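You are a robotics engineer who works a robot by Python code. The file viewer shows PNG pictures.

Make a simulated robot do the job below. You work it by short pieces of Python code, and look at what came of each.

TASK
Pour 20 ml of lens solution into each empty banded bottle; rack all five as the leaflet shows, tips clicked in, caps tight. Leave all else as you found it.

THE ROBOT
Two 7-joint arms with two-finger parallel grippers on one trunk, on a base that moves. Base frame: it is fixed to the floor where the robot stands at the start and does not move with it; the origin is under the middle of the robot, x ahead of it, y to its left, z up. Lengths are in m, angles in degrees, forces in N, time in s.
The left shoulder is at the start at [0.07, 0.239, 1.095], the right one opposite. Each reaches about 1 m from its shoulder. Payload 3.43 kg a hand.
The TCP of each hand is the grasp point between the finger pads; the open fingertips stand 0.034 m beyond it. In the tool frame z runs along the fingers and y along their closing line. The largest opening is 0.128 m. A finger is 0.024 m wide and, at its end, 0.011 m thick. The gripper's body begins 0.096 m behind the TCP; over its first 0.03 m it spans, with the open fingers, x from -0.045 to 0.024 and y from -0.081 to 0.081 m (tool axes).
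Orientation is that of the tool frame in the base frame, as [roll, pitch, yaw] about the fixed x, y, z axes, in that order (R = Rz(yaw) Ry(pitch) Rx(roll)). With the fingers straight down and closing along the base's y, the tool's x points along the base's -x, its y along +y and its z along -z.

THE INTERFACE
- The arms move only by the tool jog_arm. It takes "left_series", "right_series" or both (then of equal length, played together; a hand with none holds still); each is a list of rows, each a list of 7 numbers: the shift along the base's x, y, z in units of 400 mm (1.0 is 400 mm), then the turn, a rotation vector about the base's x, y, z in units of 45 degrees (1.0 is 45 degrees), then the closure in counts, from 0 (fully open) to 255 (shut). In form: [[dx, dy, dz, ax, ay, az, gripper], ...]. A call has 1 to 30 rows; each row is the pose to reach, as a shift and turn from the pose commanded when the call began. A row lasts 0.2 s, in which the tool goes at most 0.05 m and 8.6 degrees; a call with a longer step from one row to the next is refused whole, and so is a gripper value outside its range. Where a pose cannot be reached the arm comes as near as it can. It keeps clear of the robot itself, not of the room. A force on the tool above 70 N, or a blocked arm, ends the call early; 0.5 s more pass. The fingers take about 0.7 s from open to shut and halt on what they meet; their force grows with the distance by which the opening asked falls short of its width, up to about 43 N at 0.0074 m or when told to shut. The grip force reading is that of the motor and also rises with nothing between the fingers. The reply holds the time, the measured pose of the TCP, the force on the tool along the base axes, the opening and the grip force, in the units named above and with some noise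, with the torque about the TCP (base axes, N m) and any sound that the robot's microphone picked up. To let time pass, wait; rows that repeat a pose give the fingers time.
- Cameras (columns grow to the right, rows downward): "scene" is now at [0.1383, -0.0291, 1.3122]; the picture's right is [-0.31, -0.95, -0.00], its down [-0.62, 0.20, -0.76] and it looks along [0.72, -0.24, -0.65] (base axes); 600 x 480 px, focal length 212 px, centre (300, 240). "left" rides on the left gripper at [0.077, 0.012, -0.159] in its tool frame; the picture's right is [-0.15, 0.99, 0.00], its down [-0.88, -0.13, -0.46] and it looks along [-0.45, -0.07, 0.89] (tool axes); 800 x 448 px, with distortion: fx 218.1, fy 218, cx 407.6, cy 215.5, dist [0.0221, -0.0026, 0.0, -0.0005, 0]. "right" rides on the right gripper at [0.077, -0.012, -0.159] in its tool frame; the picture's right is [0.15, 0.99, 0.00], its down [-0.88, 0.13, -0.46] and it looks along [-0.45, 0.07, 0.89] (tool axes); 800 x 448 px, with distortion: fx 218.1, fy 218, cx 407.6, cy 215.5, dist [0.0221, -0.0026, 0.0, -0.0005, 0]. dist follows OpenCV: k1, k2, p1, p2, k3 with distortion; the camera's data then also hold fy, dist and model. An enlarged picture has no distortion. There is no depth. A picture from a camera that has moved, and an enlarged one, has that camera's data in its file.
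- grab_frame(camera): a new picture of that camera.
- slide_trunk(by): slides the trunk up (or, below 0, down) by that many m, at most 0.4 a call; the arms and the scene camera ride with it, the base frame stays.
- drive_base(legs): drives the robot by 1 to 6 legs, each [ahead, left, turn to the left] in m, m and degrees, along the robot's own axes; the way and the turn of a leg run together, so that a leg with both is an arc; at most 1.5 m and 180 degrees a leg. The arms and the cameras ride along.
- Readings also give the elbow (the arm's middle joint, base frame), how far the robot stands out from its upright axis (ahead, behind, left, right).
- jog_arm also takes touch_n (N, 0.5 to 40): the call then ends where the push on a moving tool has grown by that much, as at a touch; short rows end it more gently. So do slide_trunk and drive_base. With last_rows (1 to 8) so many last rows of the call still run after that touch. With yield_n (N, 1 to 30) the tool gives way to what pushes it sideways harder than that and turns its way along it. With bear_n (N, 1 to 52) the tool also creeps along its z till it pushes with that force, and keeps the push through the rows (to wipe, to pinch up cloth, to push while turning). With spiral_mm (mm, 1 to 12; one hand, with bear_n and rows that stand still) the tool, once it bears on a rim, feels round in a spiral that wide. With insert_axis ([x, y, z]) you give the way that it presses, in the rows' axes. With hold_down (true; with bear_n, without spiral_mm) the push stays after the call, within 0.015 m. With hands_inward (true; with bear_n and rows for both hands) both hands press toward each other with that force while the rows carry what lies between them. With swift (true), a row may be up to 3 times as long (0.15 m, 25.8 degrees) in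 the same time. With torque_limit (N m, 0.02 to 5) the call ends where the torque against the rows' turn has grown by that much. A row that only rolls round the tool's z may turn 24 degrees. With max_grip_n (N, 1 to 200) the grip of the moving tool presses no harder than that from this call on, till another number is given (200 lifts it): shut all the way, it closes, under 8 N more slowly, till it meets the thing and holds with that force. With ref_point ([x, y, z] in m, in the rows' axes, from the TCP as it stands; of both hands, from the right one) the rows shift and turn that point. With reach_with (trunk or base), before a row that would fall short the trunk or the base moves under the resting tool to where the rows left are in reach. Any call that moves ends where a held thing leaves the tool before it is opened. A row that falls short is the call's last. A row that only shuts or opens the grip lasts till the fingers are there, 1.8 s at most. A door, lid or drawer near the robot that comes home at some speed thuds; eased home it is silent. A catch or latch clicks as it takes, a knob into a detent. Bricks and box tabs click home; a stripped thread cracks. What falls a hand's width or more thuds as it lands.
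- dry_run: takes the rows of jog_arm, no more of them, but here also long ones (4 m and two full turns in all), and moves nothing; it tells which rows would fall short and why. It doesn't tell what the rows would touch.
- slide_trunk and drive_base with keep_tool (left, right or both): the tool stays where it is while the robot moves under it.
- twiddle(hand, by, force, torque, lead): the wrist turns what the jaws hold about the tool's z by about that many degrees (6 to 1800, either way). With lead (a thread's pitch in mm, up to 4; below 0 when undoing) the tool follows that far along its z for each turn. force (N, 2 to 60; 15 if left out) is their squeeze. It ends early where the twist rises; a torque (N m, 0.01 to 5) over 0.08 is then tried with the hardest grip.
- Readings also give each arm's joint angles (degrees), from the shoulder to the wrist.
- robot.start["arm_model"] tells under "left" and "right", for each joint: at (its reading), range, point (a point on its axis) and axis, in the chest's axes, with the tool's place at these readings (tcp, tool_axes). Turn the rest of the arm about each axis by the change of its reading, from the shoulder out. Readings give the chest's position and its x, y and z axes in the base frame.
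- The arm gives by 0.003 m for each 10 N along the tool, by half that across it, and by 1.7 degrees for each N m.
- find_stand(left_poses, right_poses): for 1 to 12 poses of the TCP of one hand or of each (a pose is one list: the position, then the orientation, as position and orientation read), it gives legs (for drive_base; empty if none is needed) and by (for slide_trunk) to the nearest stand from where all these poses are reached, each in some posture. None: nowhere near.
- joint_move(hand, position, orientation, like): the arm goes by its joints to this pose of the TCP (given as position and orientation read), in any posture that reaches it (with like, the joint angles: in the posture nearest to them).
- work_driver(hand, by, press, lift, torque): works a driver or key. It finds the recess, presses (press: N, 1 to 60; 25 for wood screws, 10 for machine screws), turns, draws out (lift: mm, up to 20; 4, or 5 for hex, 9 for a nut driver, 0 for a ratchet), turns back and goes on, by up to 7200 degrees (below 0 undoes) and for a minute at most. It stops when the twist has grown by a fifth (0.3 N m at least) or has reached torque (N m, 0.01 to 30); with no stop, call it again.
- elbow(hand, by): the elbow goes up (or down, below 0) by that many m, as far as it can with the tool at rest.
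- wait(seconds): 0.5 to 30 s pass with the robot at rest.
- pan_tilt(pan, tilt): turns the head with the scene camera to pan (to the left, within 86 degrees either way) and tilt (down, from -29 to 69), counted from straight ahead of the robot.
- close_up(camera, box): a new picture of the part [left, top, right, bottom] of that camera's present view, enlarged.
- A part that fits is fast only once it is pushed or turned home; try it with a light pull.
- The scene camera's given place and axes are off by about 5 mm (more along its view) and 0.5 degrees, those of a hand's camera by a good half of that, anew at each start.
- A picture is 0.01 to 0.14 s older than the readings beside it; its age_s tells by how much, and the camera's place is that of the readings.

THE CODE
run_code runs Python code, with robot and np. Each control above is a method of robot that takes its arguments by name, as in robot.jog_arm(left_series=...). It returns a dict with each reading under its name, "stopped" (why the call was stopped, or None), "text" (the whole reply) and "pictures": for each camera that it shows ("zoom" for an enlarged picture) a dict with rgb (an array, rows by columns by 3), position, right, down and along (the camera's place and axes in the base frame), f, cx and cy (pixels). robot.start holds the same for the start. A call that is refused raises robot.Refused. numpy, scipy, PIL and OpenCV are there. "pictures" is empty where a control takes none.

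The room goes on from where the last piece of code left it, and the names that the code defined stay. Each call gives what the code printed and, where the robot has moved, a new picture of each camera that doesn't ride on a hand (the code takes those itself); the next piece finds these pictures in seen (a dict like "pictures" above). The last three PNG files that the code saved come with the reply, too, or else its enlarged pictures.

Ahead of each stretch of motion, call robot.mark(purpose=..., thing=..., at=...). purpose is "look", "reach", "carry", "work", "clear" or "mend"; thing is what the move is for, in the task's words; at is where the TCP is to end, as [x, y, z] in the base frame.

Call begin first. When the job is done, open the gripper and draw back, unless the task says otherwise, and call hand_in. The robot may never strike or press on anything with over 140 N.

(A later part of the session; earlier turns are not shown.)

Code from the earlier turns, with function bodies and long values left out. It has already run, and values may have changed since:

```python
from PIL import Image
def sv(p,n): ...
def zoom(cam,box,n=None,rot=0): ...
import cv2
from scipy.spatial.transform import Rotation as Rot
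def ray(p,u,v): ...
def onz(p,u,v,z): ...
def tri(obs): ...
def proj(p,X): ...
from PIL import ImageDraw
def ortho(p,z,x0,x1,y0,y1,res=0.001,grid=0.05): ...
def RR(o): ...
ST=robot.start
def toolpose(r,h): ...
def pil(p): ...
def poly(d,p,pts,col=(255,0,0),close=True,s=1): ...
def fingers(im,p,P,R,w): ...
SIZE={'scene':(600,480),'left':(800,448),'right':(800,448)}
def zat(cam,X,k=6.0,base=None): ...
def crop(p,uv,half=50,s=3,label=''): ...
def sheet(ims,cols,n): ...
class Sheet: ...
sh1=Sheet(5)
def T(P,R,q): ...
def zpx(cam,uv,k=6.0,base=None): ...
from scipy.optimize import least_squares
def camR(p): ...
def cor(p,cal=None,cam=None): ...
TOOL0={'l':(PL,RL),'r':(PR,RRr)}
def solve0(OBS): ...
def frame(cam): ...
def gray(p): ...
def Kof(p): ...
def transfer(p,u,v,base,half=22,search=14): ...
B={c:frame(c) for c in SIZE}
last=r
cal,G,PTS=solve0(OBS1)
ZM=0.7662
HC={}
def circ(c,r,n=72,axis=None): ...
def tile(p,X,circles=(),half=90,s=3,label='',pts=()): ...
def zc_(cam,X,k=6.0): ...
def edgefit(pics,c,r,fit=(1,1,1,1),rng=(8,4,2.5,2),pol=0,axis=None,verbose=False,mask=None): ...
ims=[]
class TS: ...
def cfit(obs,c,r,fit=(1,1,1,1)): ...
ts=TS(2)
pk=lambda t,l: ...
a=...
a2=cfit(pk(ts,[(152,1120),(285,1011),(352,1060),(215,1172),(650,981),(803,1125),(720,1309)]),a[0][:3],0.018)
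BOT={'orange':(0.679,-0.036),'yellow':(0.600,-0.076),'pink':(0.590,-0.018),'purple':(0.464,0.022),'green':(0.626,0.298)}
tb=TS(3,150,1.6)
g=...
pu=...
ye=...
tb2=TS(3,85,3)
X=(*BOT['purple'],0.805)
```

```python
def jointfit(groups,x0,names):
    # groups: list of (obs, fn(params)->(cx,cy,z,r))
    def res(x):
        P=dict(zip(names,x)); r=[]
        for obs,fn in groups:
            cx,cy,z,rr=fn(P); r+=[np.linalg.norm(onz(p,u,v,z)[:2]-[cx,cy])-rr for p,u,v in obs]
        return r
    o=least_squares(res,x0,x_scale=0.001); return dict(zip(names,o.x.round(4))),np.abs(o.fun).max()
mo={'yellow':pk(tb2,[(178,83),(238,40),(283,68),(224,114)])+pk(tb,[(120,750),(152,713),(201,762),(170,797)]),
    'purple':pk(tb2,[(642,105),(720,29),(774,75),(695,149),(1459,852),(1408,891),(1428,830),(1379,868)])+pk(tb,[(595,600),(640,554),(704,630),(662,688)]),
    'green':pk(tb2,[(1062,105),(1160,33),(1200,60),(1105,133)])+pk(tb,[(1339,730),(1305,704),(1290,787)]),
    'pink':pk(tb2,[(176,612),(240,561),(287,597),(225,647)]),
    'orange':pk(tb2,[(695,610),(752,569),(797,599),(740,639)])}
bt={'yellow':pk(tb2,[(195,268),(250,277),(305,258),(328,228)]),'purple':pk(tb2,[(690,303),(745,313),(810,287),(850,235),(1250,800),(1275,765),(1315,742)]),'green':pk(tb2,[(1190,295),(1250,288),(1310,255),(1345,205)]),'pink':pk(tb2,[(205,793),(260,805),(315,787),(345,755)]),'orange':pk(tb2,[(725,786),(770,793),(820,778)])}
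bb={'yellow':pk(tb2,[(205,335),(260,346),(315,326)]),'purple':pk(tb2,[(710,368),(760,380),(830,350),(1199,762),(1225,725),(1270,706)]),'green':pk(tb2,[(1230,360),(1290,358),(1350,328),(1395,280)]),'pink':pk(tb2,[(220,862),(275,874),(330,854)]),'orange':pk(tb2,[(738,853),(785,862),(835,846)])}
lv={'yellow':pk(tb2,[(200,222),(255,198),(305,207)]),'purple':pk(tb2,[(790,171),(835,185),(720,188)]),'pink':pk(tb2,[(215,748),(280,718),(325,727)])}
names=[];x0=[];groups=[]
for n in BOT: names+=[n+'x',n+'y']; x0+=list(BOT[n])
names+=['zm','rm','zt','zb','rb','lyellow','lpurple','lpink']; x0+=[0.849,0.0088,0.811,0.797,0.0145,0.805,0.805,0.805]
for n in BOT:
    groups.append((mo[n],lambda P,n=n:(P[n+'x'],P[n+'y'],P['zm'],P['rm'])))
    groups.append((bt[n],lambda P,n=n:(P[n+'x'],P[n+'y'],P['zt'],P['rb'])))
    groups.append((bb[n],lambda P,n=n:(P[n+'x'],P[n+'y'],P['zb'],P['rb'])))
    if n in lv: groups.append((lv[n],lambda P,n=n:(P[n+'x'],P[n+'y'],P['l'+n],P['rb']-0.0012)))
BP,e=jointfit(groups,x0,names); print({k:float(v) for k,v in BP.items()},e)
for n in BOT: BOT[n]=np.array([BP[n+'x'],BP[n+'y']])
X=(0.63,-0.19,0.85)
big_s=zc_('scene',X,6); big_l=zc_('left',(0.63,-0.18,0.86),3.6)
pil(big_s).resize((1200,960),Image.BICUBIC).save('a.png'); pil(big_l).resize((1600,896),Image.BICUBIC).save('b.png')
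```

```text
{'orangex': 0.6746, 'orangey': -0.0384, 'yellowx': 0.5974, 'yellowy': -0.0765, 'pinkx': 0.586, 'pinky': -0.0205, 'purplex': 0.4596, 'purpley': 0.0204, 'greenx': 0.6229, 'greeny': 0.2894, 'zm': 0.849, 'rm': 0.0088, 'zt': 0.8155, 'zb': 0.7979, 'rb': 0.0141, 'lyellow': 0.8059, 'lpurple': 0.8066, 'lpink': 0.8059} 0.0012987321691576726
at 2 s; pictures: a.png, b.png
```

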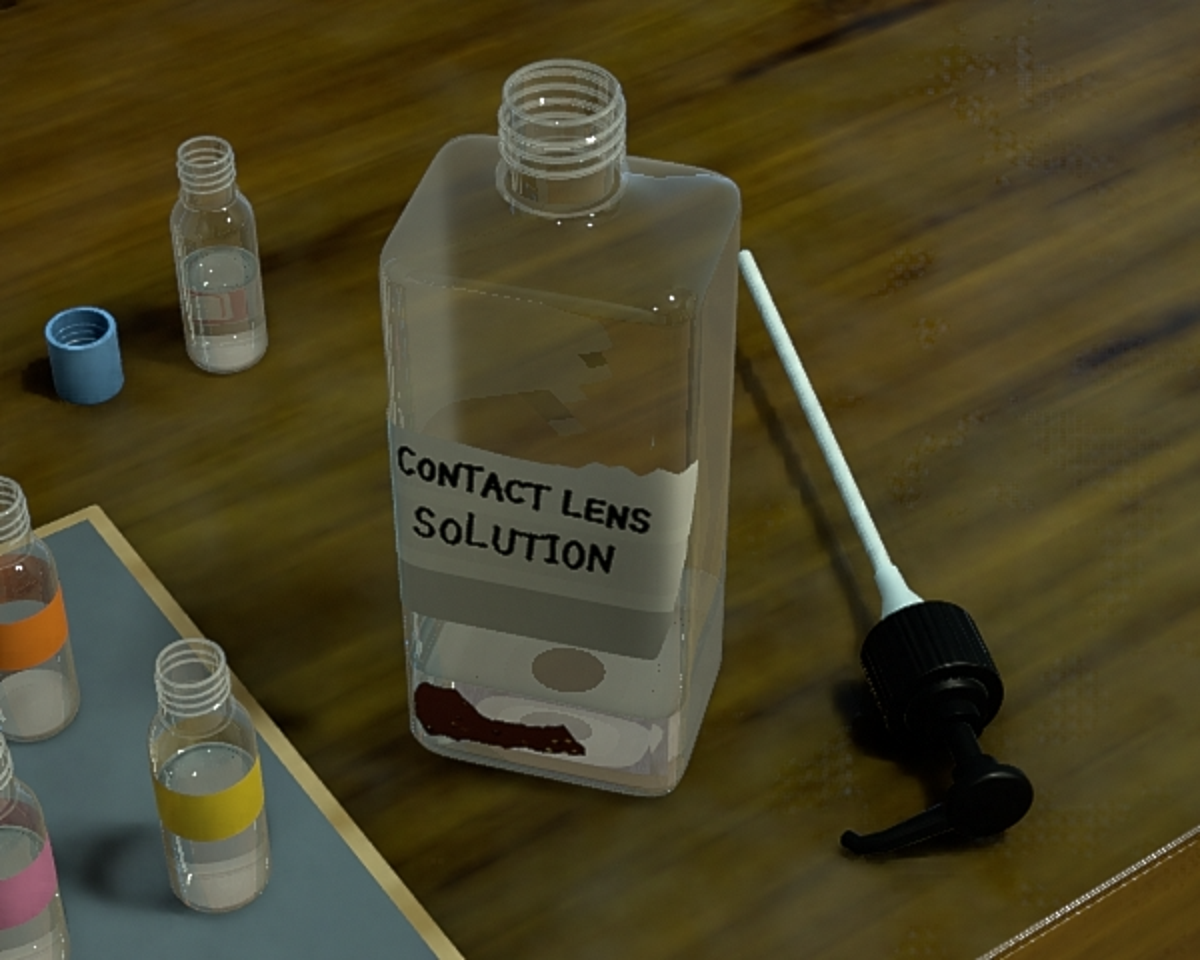

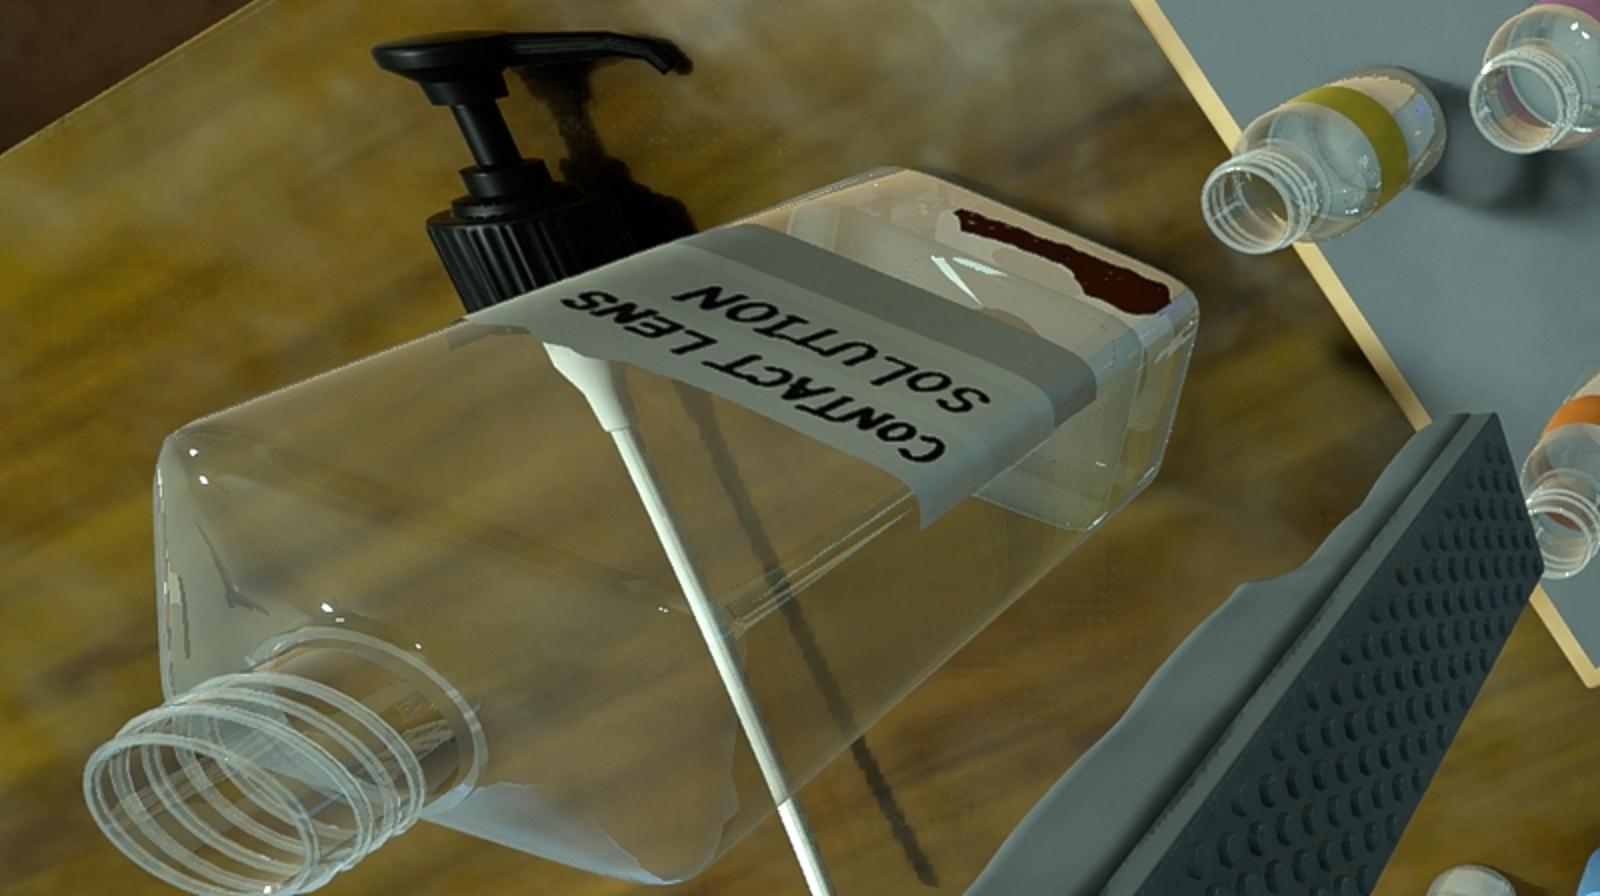

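```python
h2=lambda p,l,s=2:[(p,(x+0.5)/s-0.5,(y+0.5)/s-0.5) for x,y in l]
m=cfit(h2(big_s,[(502,98),(563,59),(623,98),(562,138)])+h2(big_l,[(83,780),(140,734),(250,770),(318,858),(150,870)]),(0.63,-0.19,0.95),0.014); print('mouth',m)
m2=cfit(h2(big_s,[(497,178),(560,221),(628,180)])+h2(big_l,[(320,627),(420,665),(487,745),(460,800)]),(*m[0][:2],0.92),0.015,(0,0,1,1)); print('neck foot',m2)
for n,a,b in (('label TL',(397,428),(910,478)),('label TR',(697,461),(467,318)),('brown R',(584,754),(955,211)),('C',(399,462),(941,452)),('S',(648,516),(565,303)),('N',(612,555),(675,299)),('pump nozzle',(848,840),(672,55))):
    print(n,tri(h2(big_s,[a])+h2(big_l,[b])))
def rbox(c,yaw,a,b,rc,z,n=8):
    pts=[]
    for sx,sy,a0 in ((1,1,0),(-1,1,90),(-1,-1,180),(1,-1,270)):
        for t in np.radians(np.linspace(a0,a0+90,n)): pts.append((sx*(a-rc)+rc*np.cos(t),sy*(b-rc)+rc*np.sin(t)))
    pts=np.array(pts+[pts[0]]); out=[]
    for i in range(len(pts)-1):
        k=max(1,int(np.linalg.norm(pts[i+1]-pts[i])/0.002))
        out+=[pts[i]+(pts[i+1]-pts[i])*j/k for j in range(k)]
    out=np.array(out); c_,s_=np.cos(np.radians(yaw)),np.sin(np.radians(yaw))
    return np.c_[c[0]+c_*out[:,0]-s_*out[:,1],c[1]+s_*out[:,0]+c_*out[:,1],np.full(len(out),z)]
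def over(p,curves,s=2):
    im=pil(p); im=im.resize((int(im.size[0]*s),int(im.size[1]*s)),Image.BICUBIC); d=ImageDraw.Draw(im)
    cols=[(255,0,0),(0,255,0),(0,255,255),(255,255,0),(255,0,255),(255,128,0)]
    for i,c in enumerate(curves):
        for x,y in (proj(p,c if isinstance(c,np.ndarray) else circ(*c))+0.5)*s-0.5: d.rectangle([x-0.5,y-0.5,x+0.5,y+0.5],fill=cols[i%6])
    return im
c=m[0][:2]
cv=[rbox(c,57,0.038,0.027,0.007,z) for z in (0.762,0.80,0.91)]+[(m[0][:3],m[0][3])]
over(big_s,cv).save('a.png'); over(big_l,cv).save('b.png')
```

```text
mouth (array([ 0.6354, -0.1878,  0.9701,  0.0149]), np.float64(0.0035902425778979574))
neck foot (array([ 0.6354, -0.1878,  0.9207,  0.0292]), np.float64(0.01257707937412943))
label TL (array([ 0.631 , -0.1402,  0.8811]), [0.0004057594409066846, 0.00040575944090661764])
label TR (array([ 0.5918, -0.2066,  0.881 ]), [0.002837791467056532, 0.0028377914670565936])
brown R (array([ 0.6011, -0.1811,  0.776 ]), [0.0006067602666847911, 0.0006067602666849312])
C (array([ 0.63  , -0.1401,  0.8706]), [0.0001821633615194222, 0.00018216336151939336])
S (array([ 0.5922, -0.1953,  0.8691]), [0.00039080413955176773, 0.0003908041395517846])
N (array([ 0.5968, -0.1876,  0.8543]), [0.0009408375325376943, 0.0009408375325378389])
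pump nozzle (array([ 0.5593, -0.2431,  0.7608]), [0.0010120888768174632, 0.0010120888768174491])
at 2 s; pictures: a.png, b.png
```

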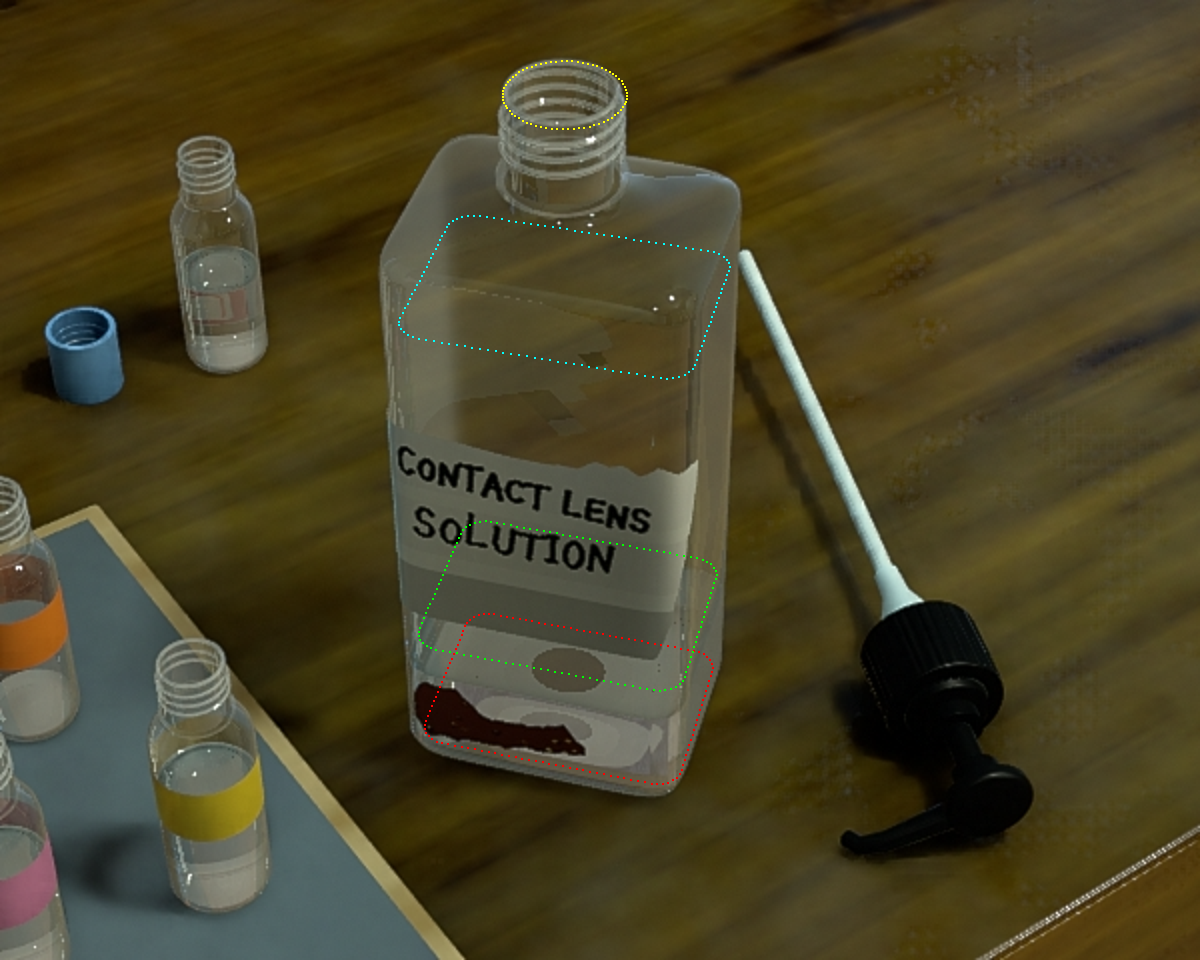

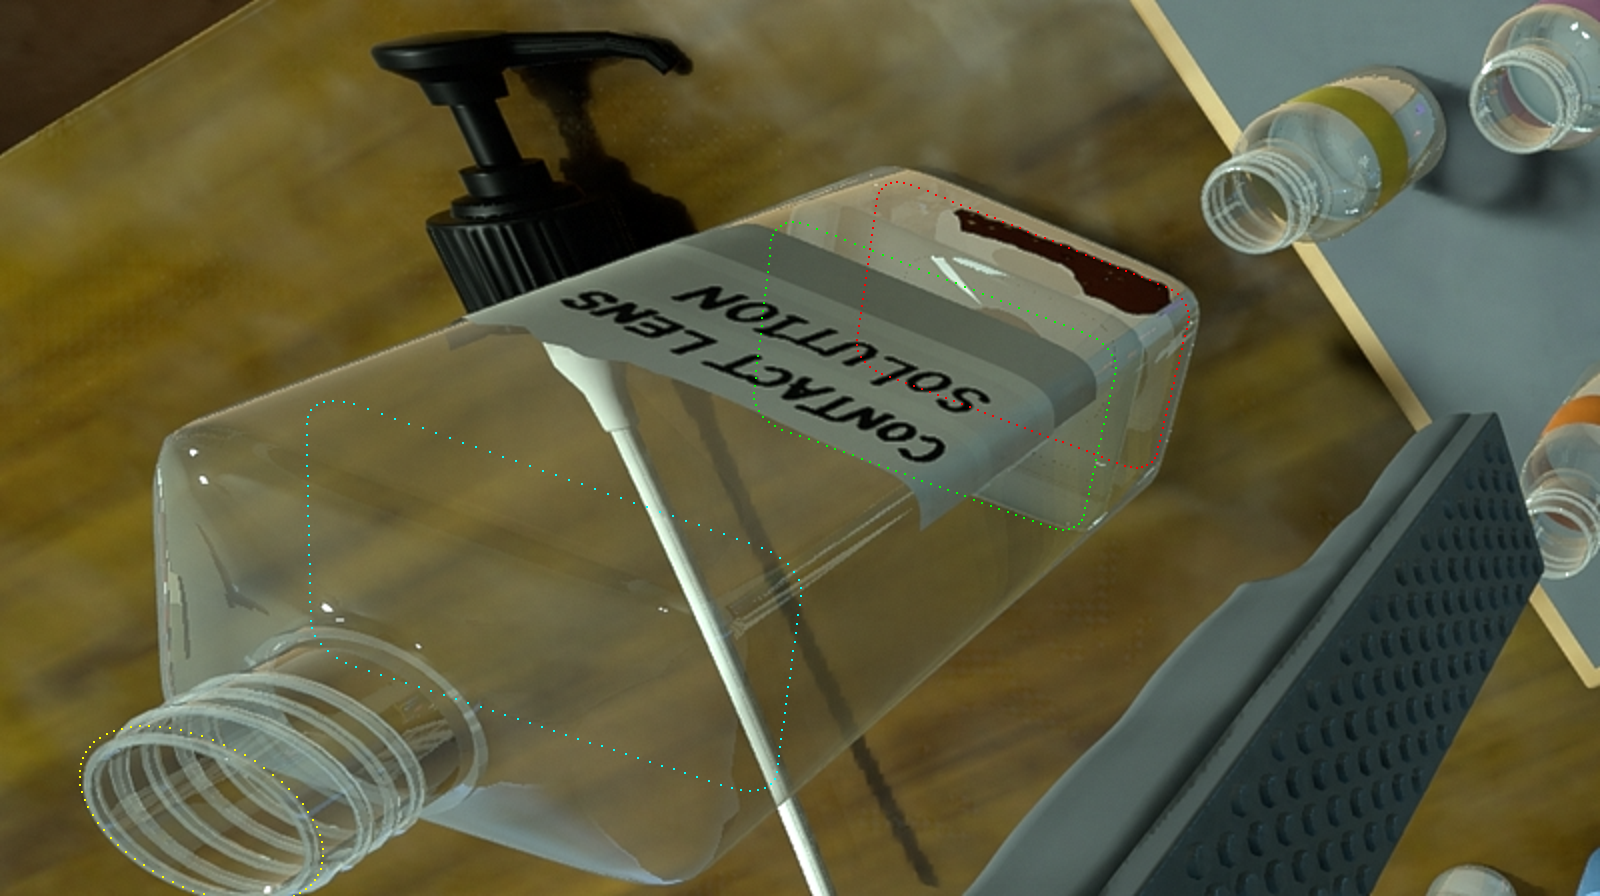

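```python
m=cfit(h2(big_s,[(502,98),(563,59),(623,98),(562,128)])+h2(big_l,[(83,780),(140,734),(250,770),(318,858),(150,870)]),(0.63,-0.19,0.95),0.014); print('mouth',m)
c=m[0][:2]
cv=[rbox(c,55.5,0.0415,0.0285,0.008,z) for z in (0.762,0.797,0.931)]+[(m[0][:3],m[0][3]),((*c,0.942),0.016)]
over(big_s,cv).save('a.png'); over(big_l,cv).save('b.png')
p=zc_('scene',(0.635,-0.188,0.79)); t=TS(1,110,4); t.add(p,(0.635,-0.188,0.79),[]); t.save('c.png')
```

```text
mouth (array([ 0.6357, -0.1875,  0.9707,  0.0145]), np.float64(0.0008364487088762529))
at 2 s; pictures: a.png, b.png, c.png
```

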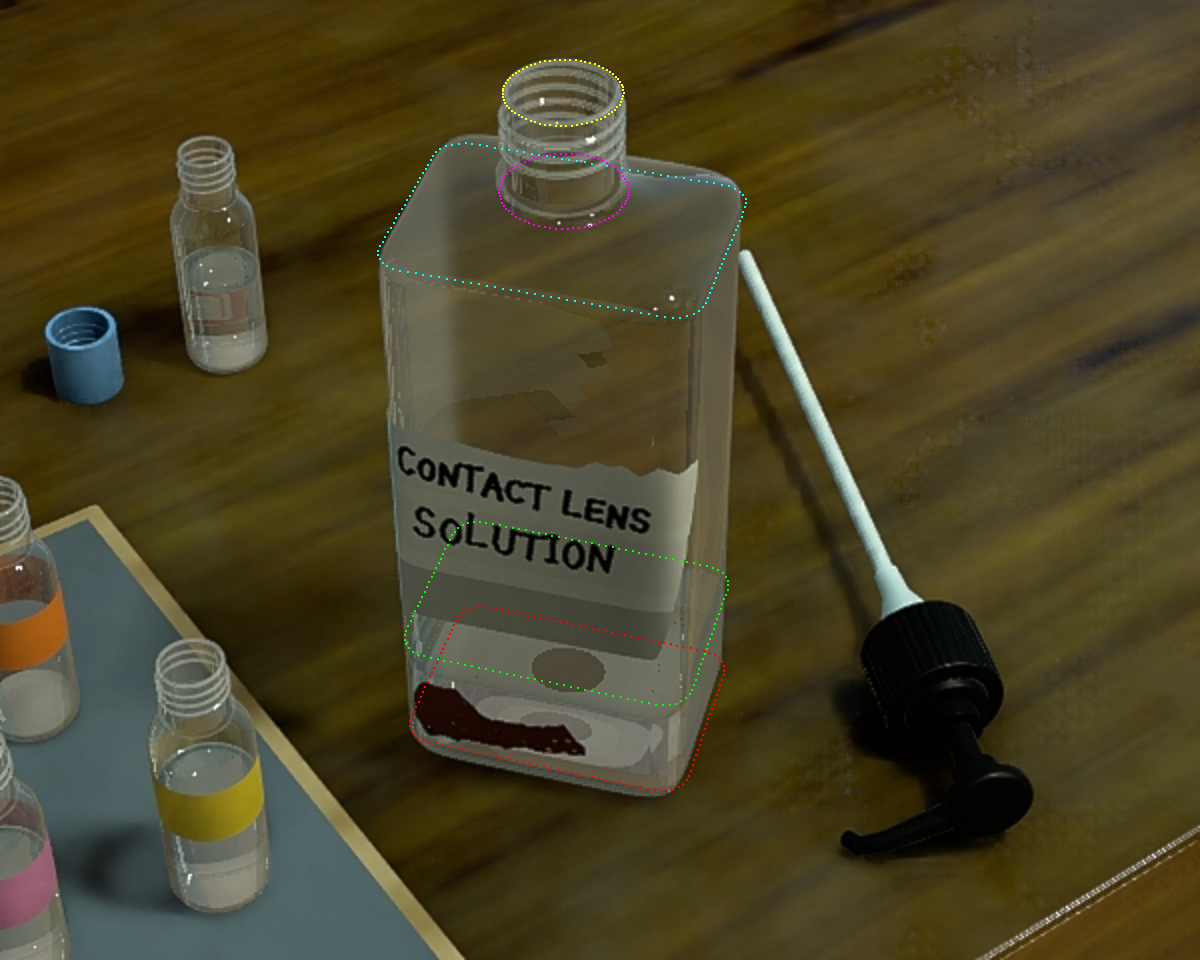

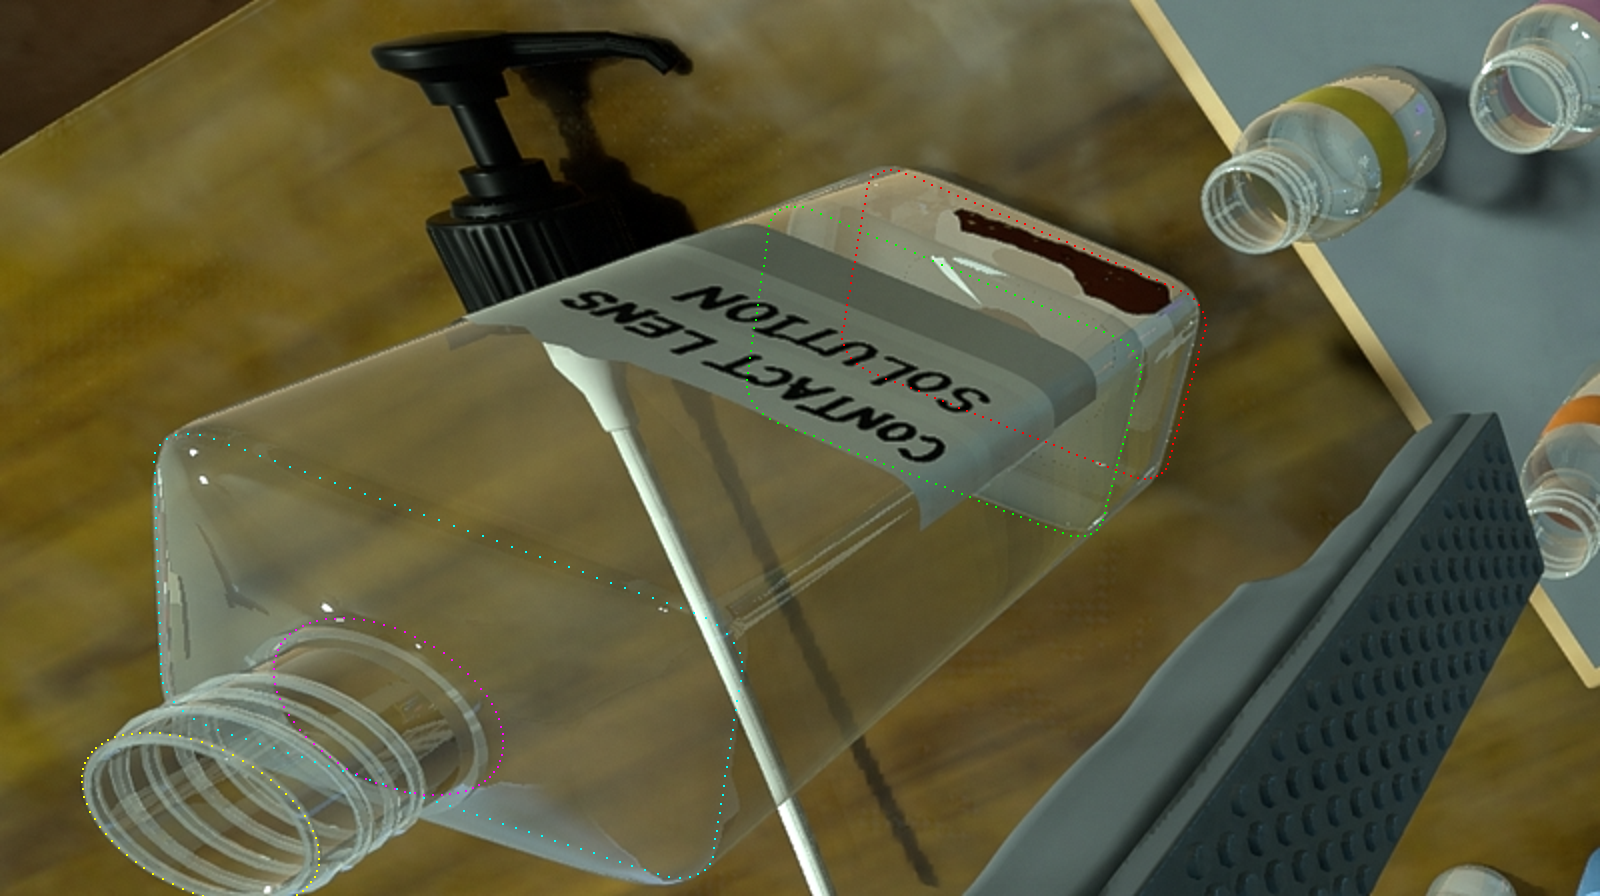

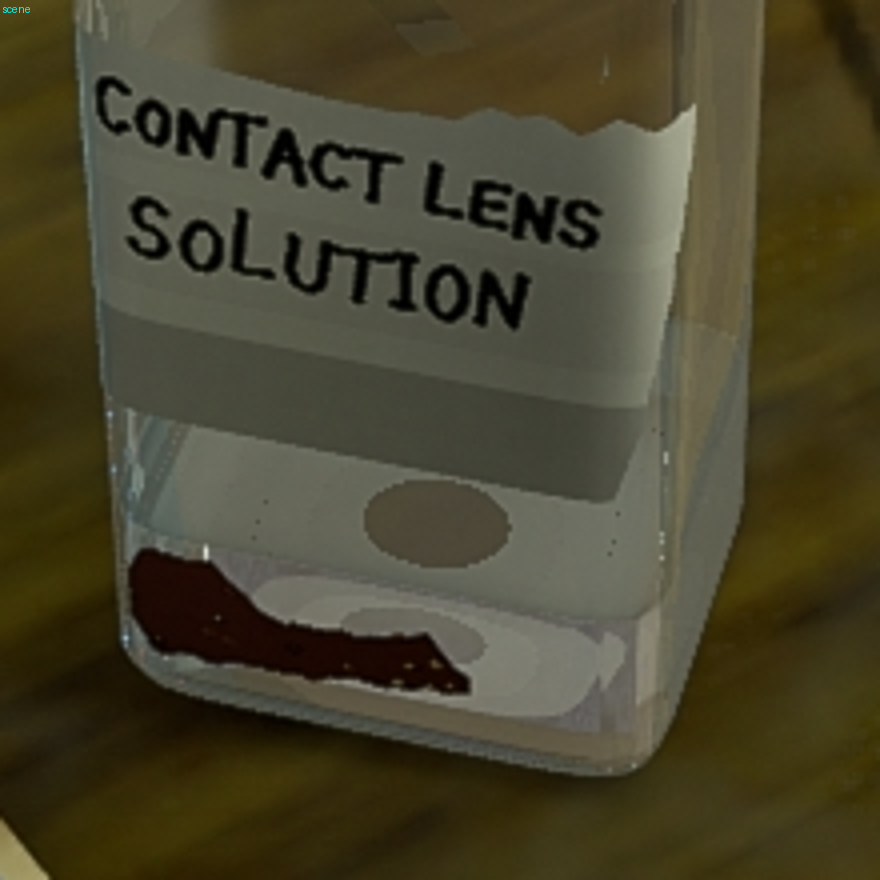

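```python
BIG=dict(c=np.array([0.6357,-0.1875]),yaw=55.5,a=0.0405,b=0.028,z0=0.760,zs=0.931,zn=0.945,zm=0.9707,rm=0.0143)
robot.mark(purpose='look',thing='mat with rack, bottles and leaflet',at=[0.55,0.25,0.77])
r=robot.pan_tilt(pan=20,tilt=42); print(r['text'])
B['scene']=frame('scene')
p=zoom('scene',[90,110,330,302],'a.png')
p=zoom('scene',[100,200,300,360],'b.png')
```

```text
t: 3.5
left_position: [0.6195, 0.0643, 0.9913]
left_orientation: [179.9, -0.1, -179.9]
left_wrist_force: [-0.5, -0.3, 0.8]
left_torque: [-0.03, 0.04, 0.02]
left_gripper_width: 0.128
left_grasp_force: 0.0
left_joint angles: [87.0, 17.9, -63.8, 90.5, 87.0, -115.3, 71.3]
left_elbow: [0.4863, 0.3415, 1.0898]
right_position: [0.3779, -0.3615, 1.0157]
right_orientation: [179.9, -0.2, -180.0]
right_wrist_force: [0.4, -0.2, 0.2]
right_torque: [-0.01, 0.01, -0.01]
right_gripper_width: 0.1279
right_grasp_force: 0.1
right_joint angles: [84.0, 69.4, -50.0, 135.0, -65.7, 115.1, -109.7]
right_elbow: [0.2439, -0.6318, 1.0969]
trunk travel left (down, up): [-0.575, 0.365]
robot x, y, heading: [-0.0012, 0.0002, 0.2]
stands out: [0.671, 0.299, 0.423, 0.713]
chest position: [0.0048, -0.0014, 1.0935]
chest axes: [[1.0, 0.0, -0.0038], [0.0, 1.0, 0.0013], [0.0038, -0.0013, 1.0]]
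head pan, tilt: [20.1, 42.0]
at 3 s; pictures: scene, a.png, b.png
```

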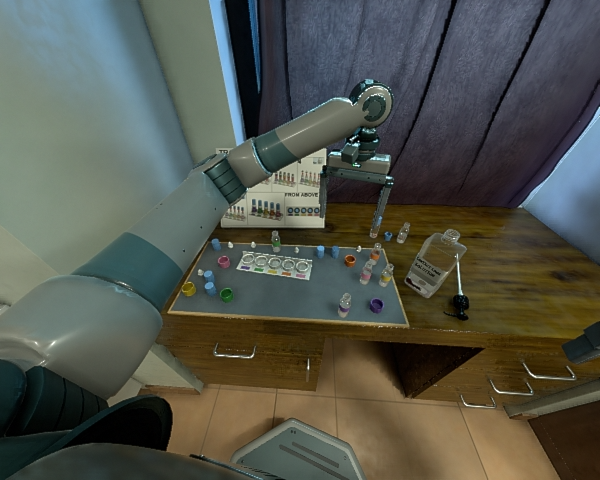

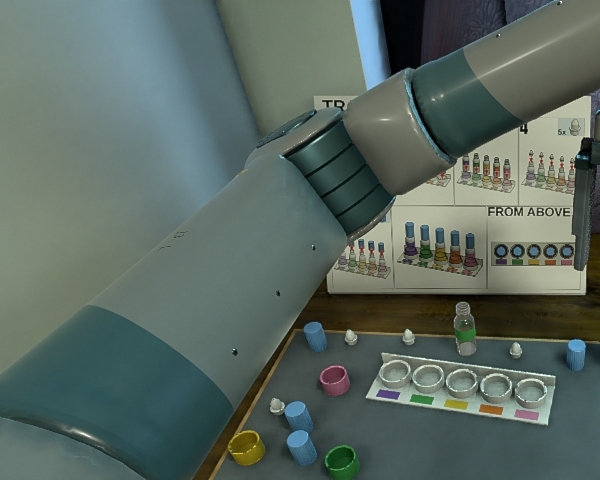

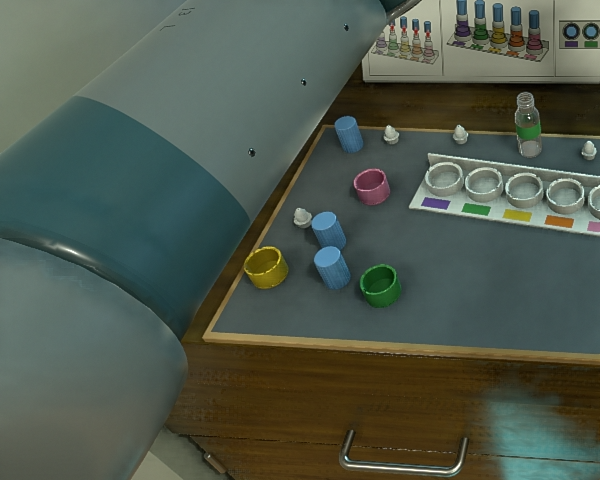

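```python
S1=cor(B['scene']); Lc=cor(B['left']); Rc=cor(B['right'])
for n,X in PTS.items(): print(n,proj(S1,X).round(1),end=' ')
print()
for uv in [(205,388),(190,393),(140,388),(320,390),(292,419)]: print('floor',uv,onz(S1,*uv,0.0))
for uv in [(603,128),(690,113),(700,10),(650,121)]: print('floor R',uv,onz(Rc,*uv,0.0))
for uv in [(157,343),(520,208),(330,204),(600,338)]: print('desk',uv,onz(S1,*uv,0.76))
p=zoom('scene',[110,300,260,420],'b.png')
p=zoom('right',[560,0,800,200],'c.png',180)
Sz=cor(dict(zoom('scene',[150,170,490,442]),cam='scene'))
ortho(Sz,ZM,0.25,0.9,-0.35,0.65).save('a.png')
```

```text
leafL [223.3 224.9] leafR [322.  225.6] matBL [208.7 242.2] matBR [382.6 249.6] matFR [406.7 324. ] tip_a [359.4 246.1] tip_b [296.3 247.2] tip_c [252.9 241.9] tip_d [229.6 242. ] 
floor (205, 388) [0.2614 0.5943 0.    ]
floor (190, 393) [ 0.218   0.6523 -0.    ]
floor (140, 388) [0.1488 0.9107 0.    ]
floor (320, 390) [0.4523 0.0322 0.    ]
floor (292, 419) [0.2968 0.1261 0.    ]
floor R (603, 128) [0.2669 0.6091 0.    ]
floor R (690, 113) [0.1481 0.9772 0.    ]
floor R (700, 10) [-0.1928  0.7422  0.    ]
floor R (650, 121) [0.2061 0.8145 0.    ]
desk (157, 343) [0.2291 0.4384 0.76  ]
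desk (520, 208) [ 1.2515 -0.6437  0.76  ]
desk (330, 204) [0.9929 0.1839 0.76  ]
desk (600, 338) [ 0.6136 -0.6053  0.76  ]
at 3 s; pictures: b.png, c.png, a.png
```

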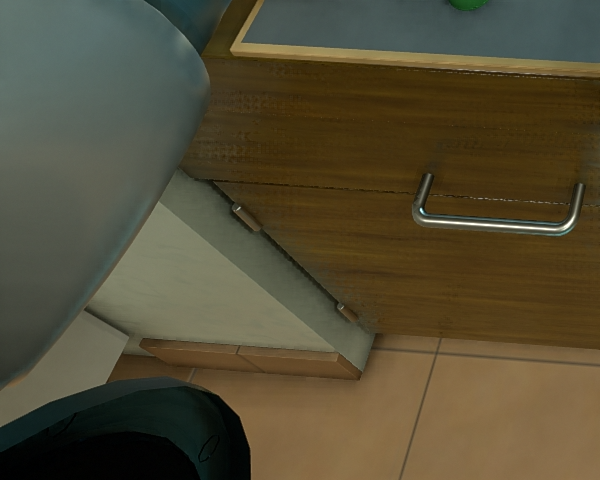

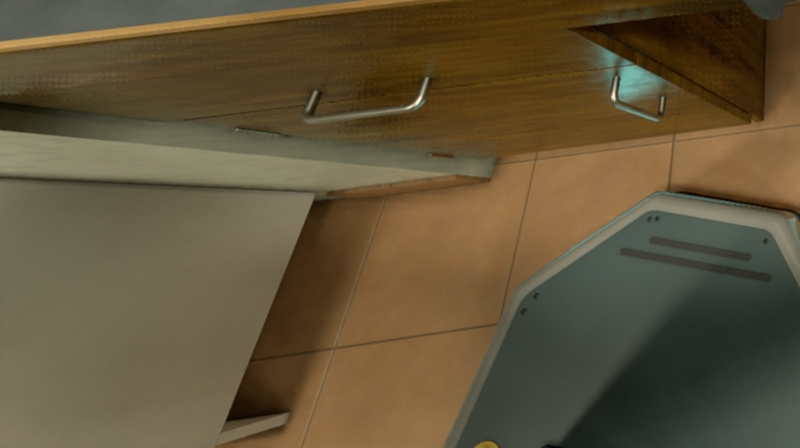

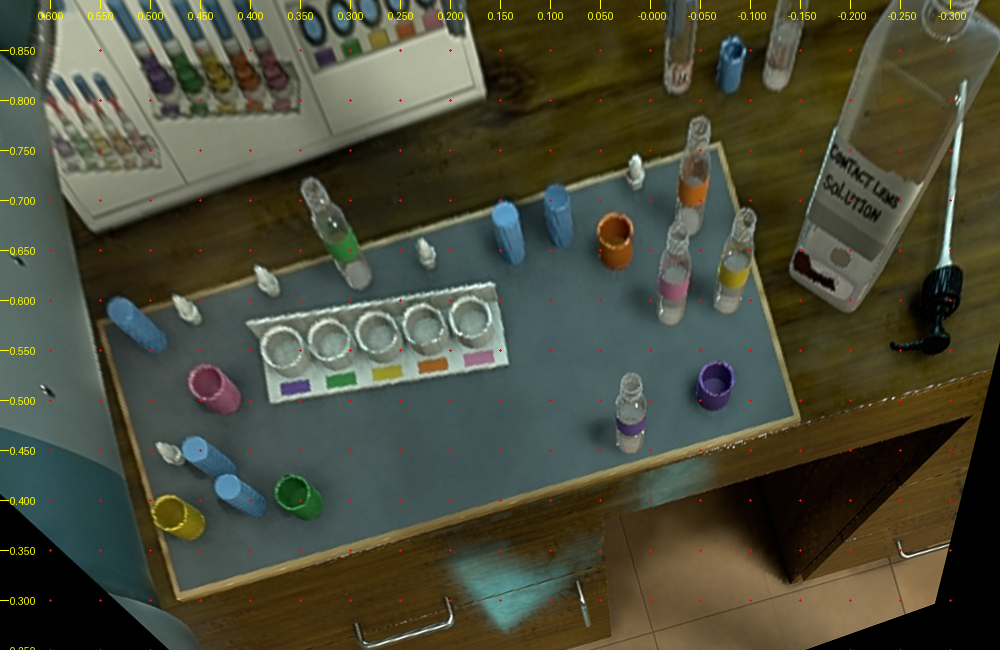

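```python
print('beige corner',tri([(S1,110+130/4,300+337/4),(Rc,690,113)]))
# check new scene pose against known points
def snap_dark(p,X,rad=9):
    uv=proj(p,X); g=cv2.GaussianBlur(gray(p),(0,0),0.8); u0,v0=int(round(uv[0])),int(round(uv[1]))
    big=cv2.morphologyEx(g,cv2.MORPH_BLACKHAT,cv2.getStructuringElement(cv2.MORPH_ELLIPSE,(rad,rad)))
    w=big[v0-6:v0+7,u0-6:u0+7]; w=np.clip(w-0.5*w.max(),0,None); yy,xx=np.mgrid[v0-6:v0+7,u0-6:u0+7]
    return np.array([(w*xx).sum()/w.sum(),(w*yy).sum()/w.sum()])
ts=TS(5,30,5)
for n in ('tip_a','tip_b','tip_c','tip_d','matFR','matBR','matBL'):
    p=zc_('scene',PTS[n]); ts.add(p,PTS[n],[],n,[PTS[n]])
X=(0.445,0.472,0.79); p=zc_('scene',X); ts.add(p,X,[],'tip_e',[X])
X=(0.305,0.468,ZM); p=zc_('scene',X); ts.add(p,X,[],'matFL',[X])
ts.save('a.png')
SL={'orange':(0.6458,0.034),'purple':(0.506,-0.064),'pink':(0.502,0.428),'green':(0.396,0.346),'yellow':(0.376,0.462)}
CAP={'c1':(0.6473,0.1364),'c2':(0.665,0.09),'c3':(0.558,0.497),'c4':(0.432,0.428),'c5':(0.396,0.397)}
WELL={'pink':(0.5691,0.1743),'orange':(0.562,0.2218),'yellow':(0.5548,0.2692),'green':(0.5477,0.3167),'purple':(0.5405,0.364)}
def visible(cam,X):
    u,v=proj(cor(B[cam]),X); W,H=SIZE[cam]; return 8<u<W-8 and 8<v<H-8
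ts=TS(6,100,1.25)
for D,z,r,nm in ((SL,0.79,0.0167,'sleeve'),(CAP,0.8037,0.0118,'cap')):
    for n in D:
        X=(*D[n],z); cams=['scene']+(['left'] if visible('left',X) else ['right'] if visible('right',X) else [])
        ps=[zc_(c,X,6 if c=='scene' else 3) for c in cams]
        x,e=edgefit(ps,X,r,(1,1,0,0),rng=(8,5,3,2),pol=1); D[n]=x[:2]; print(nm,n,cams,x,round(e,2))
        for p in ps: ts.add(p,x[:3],[(x[:3],r)],nm+n)
ts.save('b.png')
```

```text
beige corner (array([0.1645, 0.823 , 0.1334]), [0.0015346841757674036, 0.0015346841757674274])
sleeve orange ['scene', 'left'] [0.6455 0.034  0.79   0.0167] 0.25
sleeve purple ['scene', 'left'] [ 0.5051 -0.0629  0.79    0.0167] 0.26
sleeve pink ['scene', 'left'] [0.502  0.4243 0.79   0.0167] 0.28
sleeve green ['scene', 'right'] [0.396  0.3428 0.79   0.0167] 0.3
sleeve yellow ['scene'] [0.3762 0.4602 0.79   0.0167] 0.18
cap c1 ['scene', 'left'] [0.647  0.1363 0.8037 0.0118] 0.23
cap c2 ['scene', 'left'] [0.6633 0.0883 0.8037 0.0118] 0.22
cap c3 ['scene', 'left'] [0.559  0.4936 0.8037 0.0118] 0.26
cap c4 ['scene'] [0.429  0.4248 0.8037 0.0118] 0.16
cap c5 ['scene'] [0.3943 0.3944 0.8037 0.0118] 0.14
at 3 s; pictures: a.png, b.png
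```

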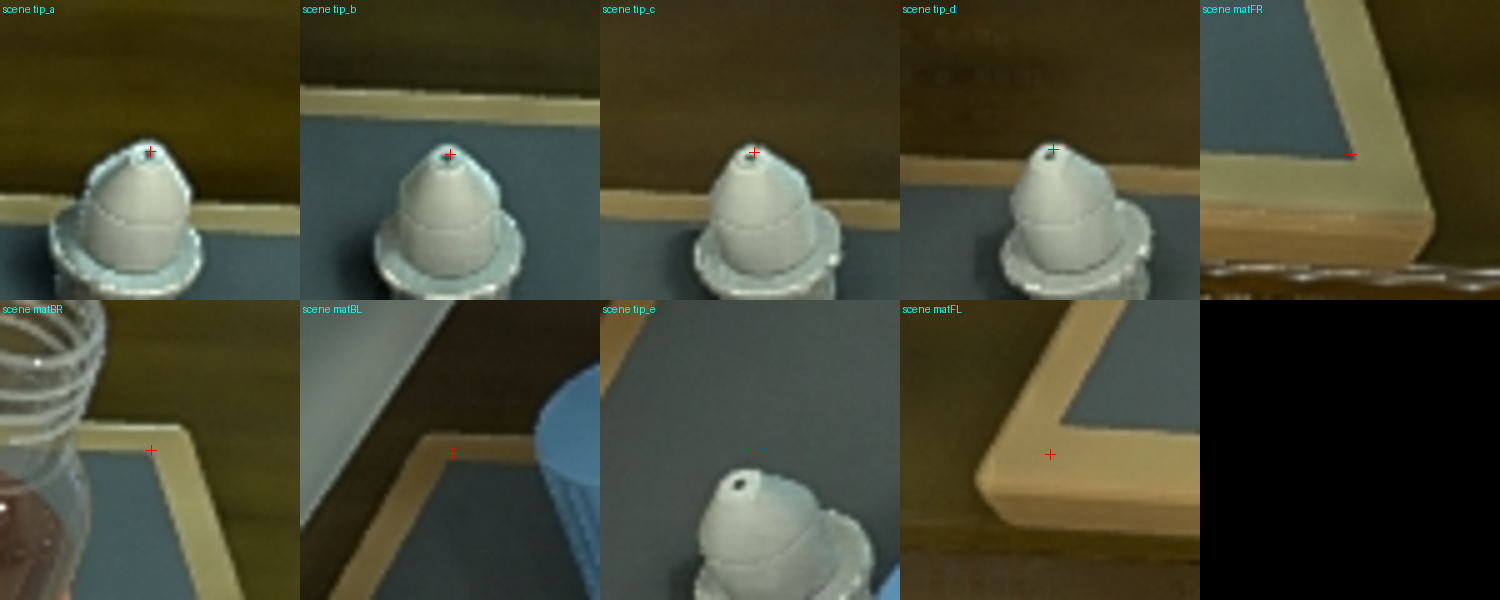

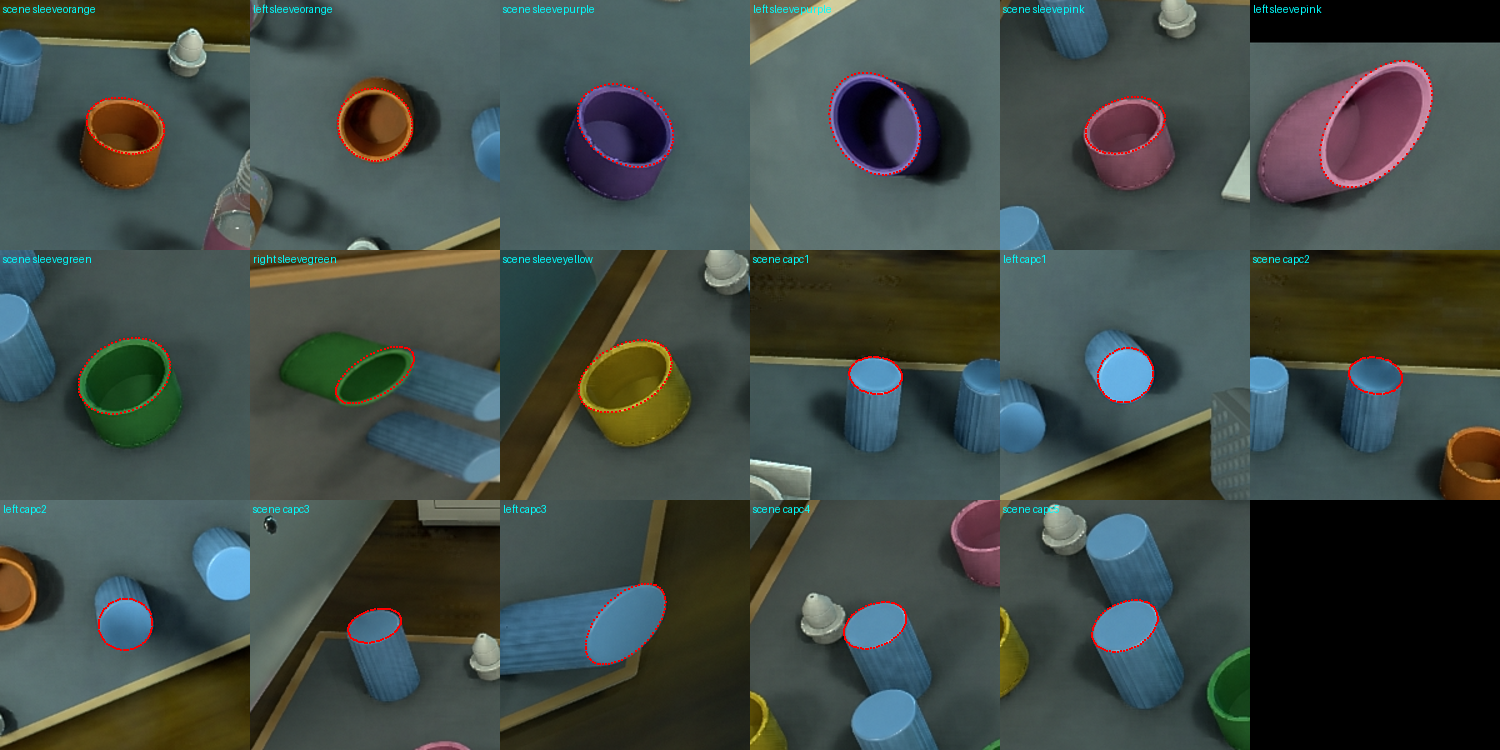

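```python
ts0=TS(5,30,5)
X=(0.445,0.472,0.79); p=zc_('scene',X); ts0.add(p,X); _,u,v=ts0.pick(139,184); PTS['tip_e']=onz(p,u,v,0.7901); print('tip_e',PTS['tip_e'])
X=(0.305,0.468,ZM); p=zc_('scene',X); ts0.add(p,X); _,u,v=ts0.pick(300+159,124); PTS['matFL']=onz(p,u,v,ZM); print('matFL',PTS['matFL'])
ts=TS(5,100,1.5)
for n in WELL:
    X=(*WELL[n],0.7832); ps=[zc_('scene',X,6),zc_('left',X,3)]
    x,e=edgefit(ps,X,0.0203,(1,1,0,0),rng=(5,3,2),pol=1); WELL[n]=x[:2]; print(n,x,e)
    for p in ps: ts.add(p,x[:3],[(x[:3],x[3]),(x[:3]-[0,0,0.001],0.0171)],n)
ts.save('a.png')
AM=ST['arm_model']
def fk(h,q,full=False):
    m=AM[h]; Rm=np.eye(3); t=np.zeros(3); pts=[]; axs=[]
    for i in range(7):
        a=np.array(m['axis'][i]); a=a/np.linalg.norm(a); p=np.array(m['point'][i])
        pts.append(Rm@p+t); axs.append(Rm@a)
        Ri=Rot.from_rotvec(a*np.radians(q[i]-m['at'][i])).as_matrix()
        t=t+Rm@(p-Ri@p); Rm=Rm@Ri
    P=Rm@np.array(m['tcp'])+t; R=Rm@np.array(m['tool_axes']).T
    return (P,R,np.array(pts),np.array(axs)) if full else (P,R)
P,R,pts,_=fk('right',r['right_joint angles'],True); C0=np.array(r['chest position']); CA=np.array(r['chest axes']).T
print(C0+CA@P,r['right_position'],C0+CA@pts[3],r['right_elbow'],(CA@R).round(3))
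d=robot.dry_run(right_series=[[0.1,0,0,0,0,0,0]]); print(d)
```

```text
tip_e [0.4407 0.4702 0.7901]
matFL [0.3077 0.4696 0.7662]
pink [0.5688 0.1744 0.7832 0.0203] 0.23188572068447635
orange [0.5615 0.2199 0.7832 0.0203] 0.23194973948313546
yellow [0.5542 0.2655 0.7832 0.0203] 0.21800394732172224
green [0.5473 0.3149 0.7832 0.0203] 0.0
purple [0.5398 0.3626 0.7832 0.0203] 0.0
Traceback (most recent call last):
  File "code25", line 21, in <module>
    P,R,pts,_=fk('right',r['right_joint angles'],True); C0=np.array(r['chest position']); CA=np.array(r['chest axes']).T
                         ~^^^^^^^^^^^^^^^^^^^^^^
TypeError: 'float' object is not subscriptable
at 3 s; pictures: a.png
```

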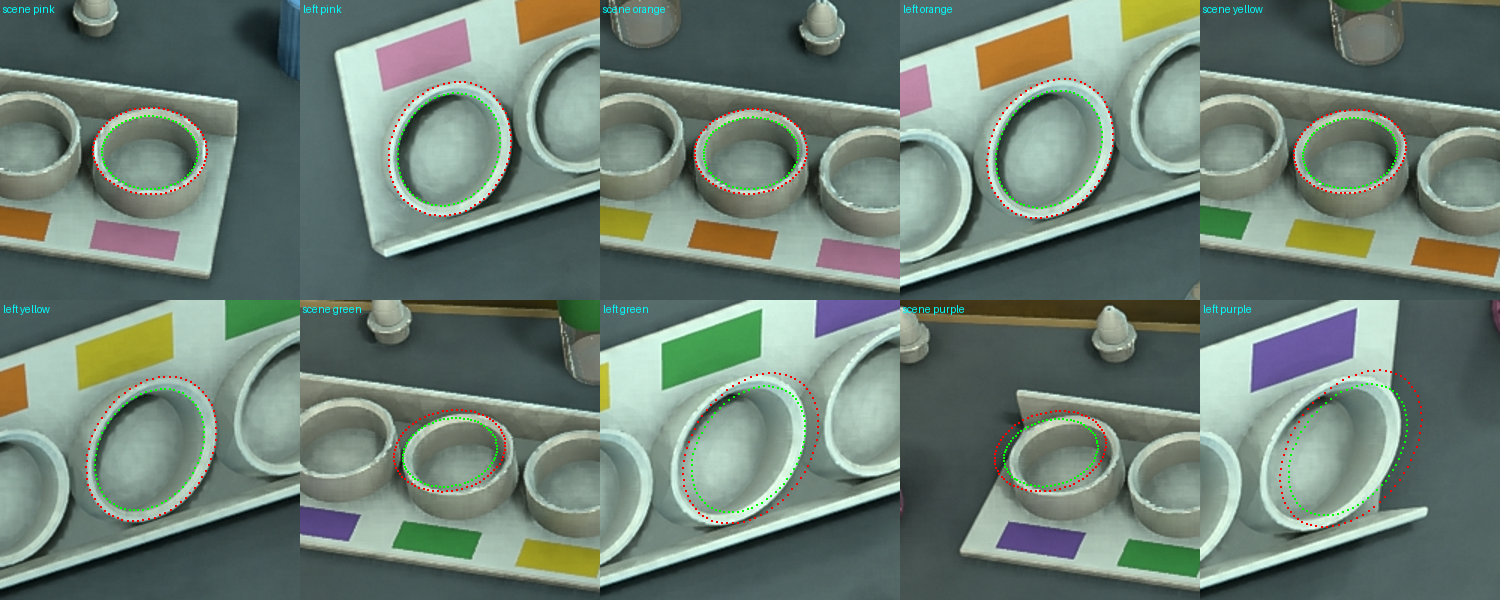

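```python
dw=(WELL['yellow']-WELL['pink'])/2
for i,n in ((3,'green'),(4,'purple')):
    X=(*(WELL['pink']+dw*i),0.7832); ps=[zc_('scene',X,6),zc_('left',X,3)]
    x,e=edgefit(ps,X,0.0203,(1,1,0,0),rng=(3,2),pol=1); WELL[n]=x[:2]; print(n,x,e)
dw=(WELL['purple']-WELL['pink'])/4; print(np.linalg.norm(dw),np.degrees(np.arctan2(dw[1],dw[0]))-90)
rd=last
P,R,pts,_=fk('right',rd['right_joint angles'],True); C0=np.array(rd['chest position']); CA=np.array(rd['chest axes']).T
print(C0+CA@P,rd['right_position'],C0+CA@pts[3],rd['right_elbow'],(CA@R).round(3))
d=robot.dry_run(right_series=[[0.1,0,0,0,0,0,0]]); print(d)
zoom('left',[600,140,800,400],'a.png',180)
zoom('scene',[255,150,335,214],'b.png')
zoom('scene',[240,185,330,235],'c.png')
```

```text
green [0.547  0.311  0.7832 0.0203] 0.24464754029724534
purple [0.5397 0.3565 0.7832 0.0203] 0.21847646194483372
0.04611227245179274 9.070055824849959
[ 0.3747 -0.3599  1.0158] [0.3779, -0.3615, 1.0157] [ 0.246  -0.6316  1.0966] [0.2439, -0.6318, 1.0969] [[-1.     0.001  0.001]
 [ 0.001  1.     0.001]
 [-0.001  0.001 -1.   ]]
{'stopped': None, 'text': 'every row is in reach', 'every row is in reach': '', 'pictures': {}}
at 3 s; pictures: scene, a.png, b.png, c.png
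```

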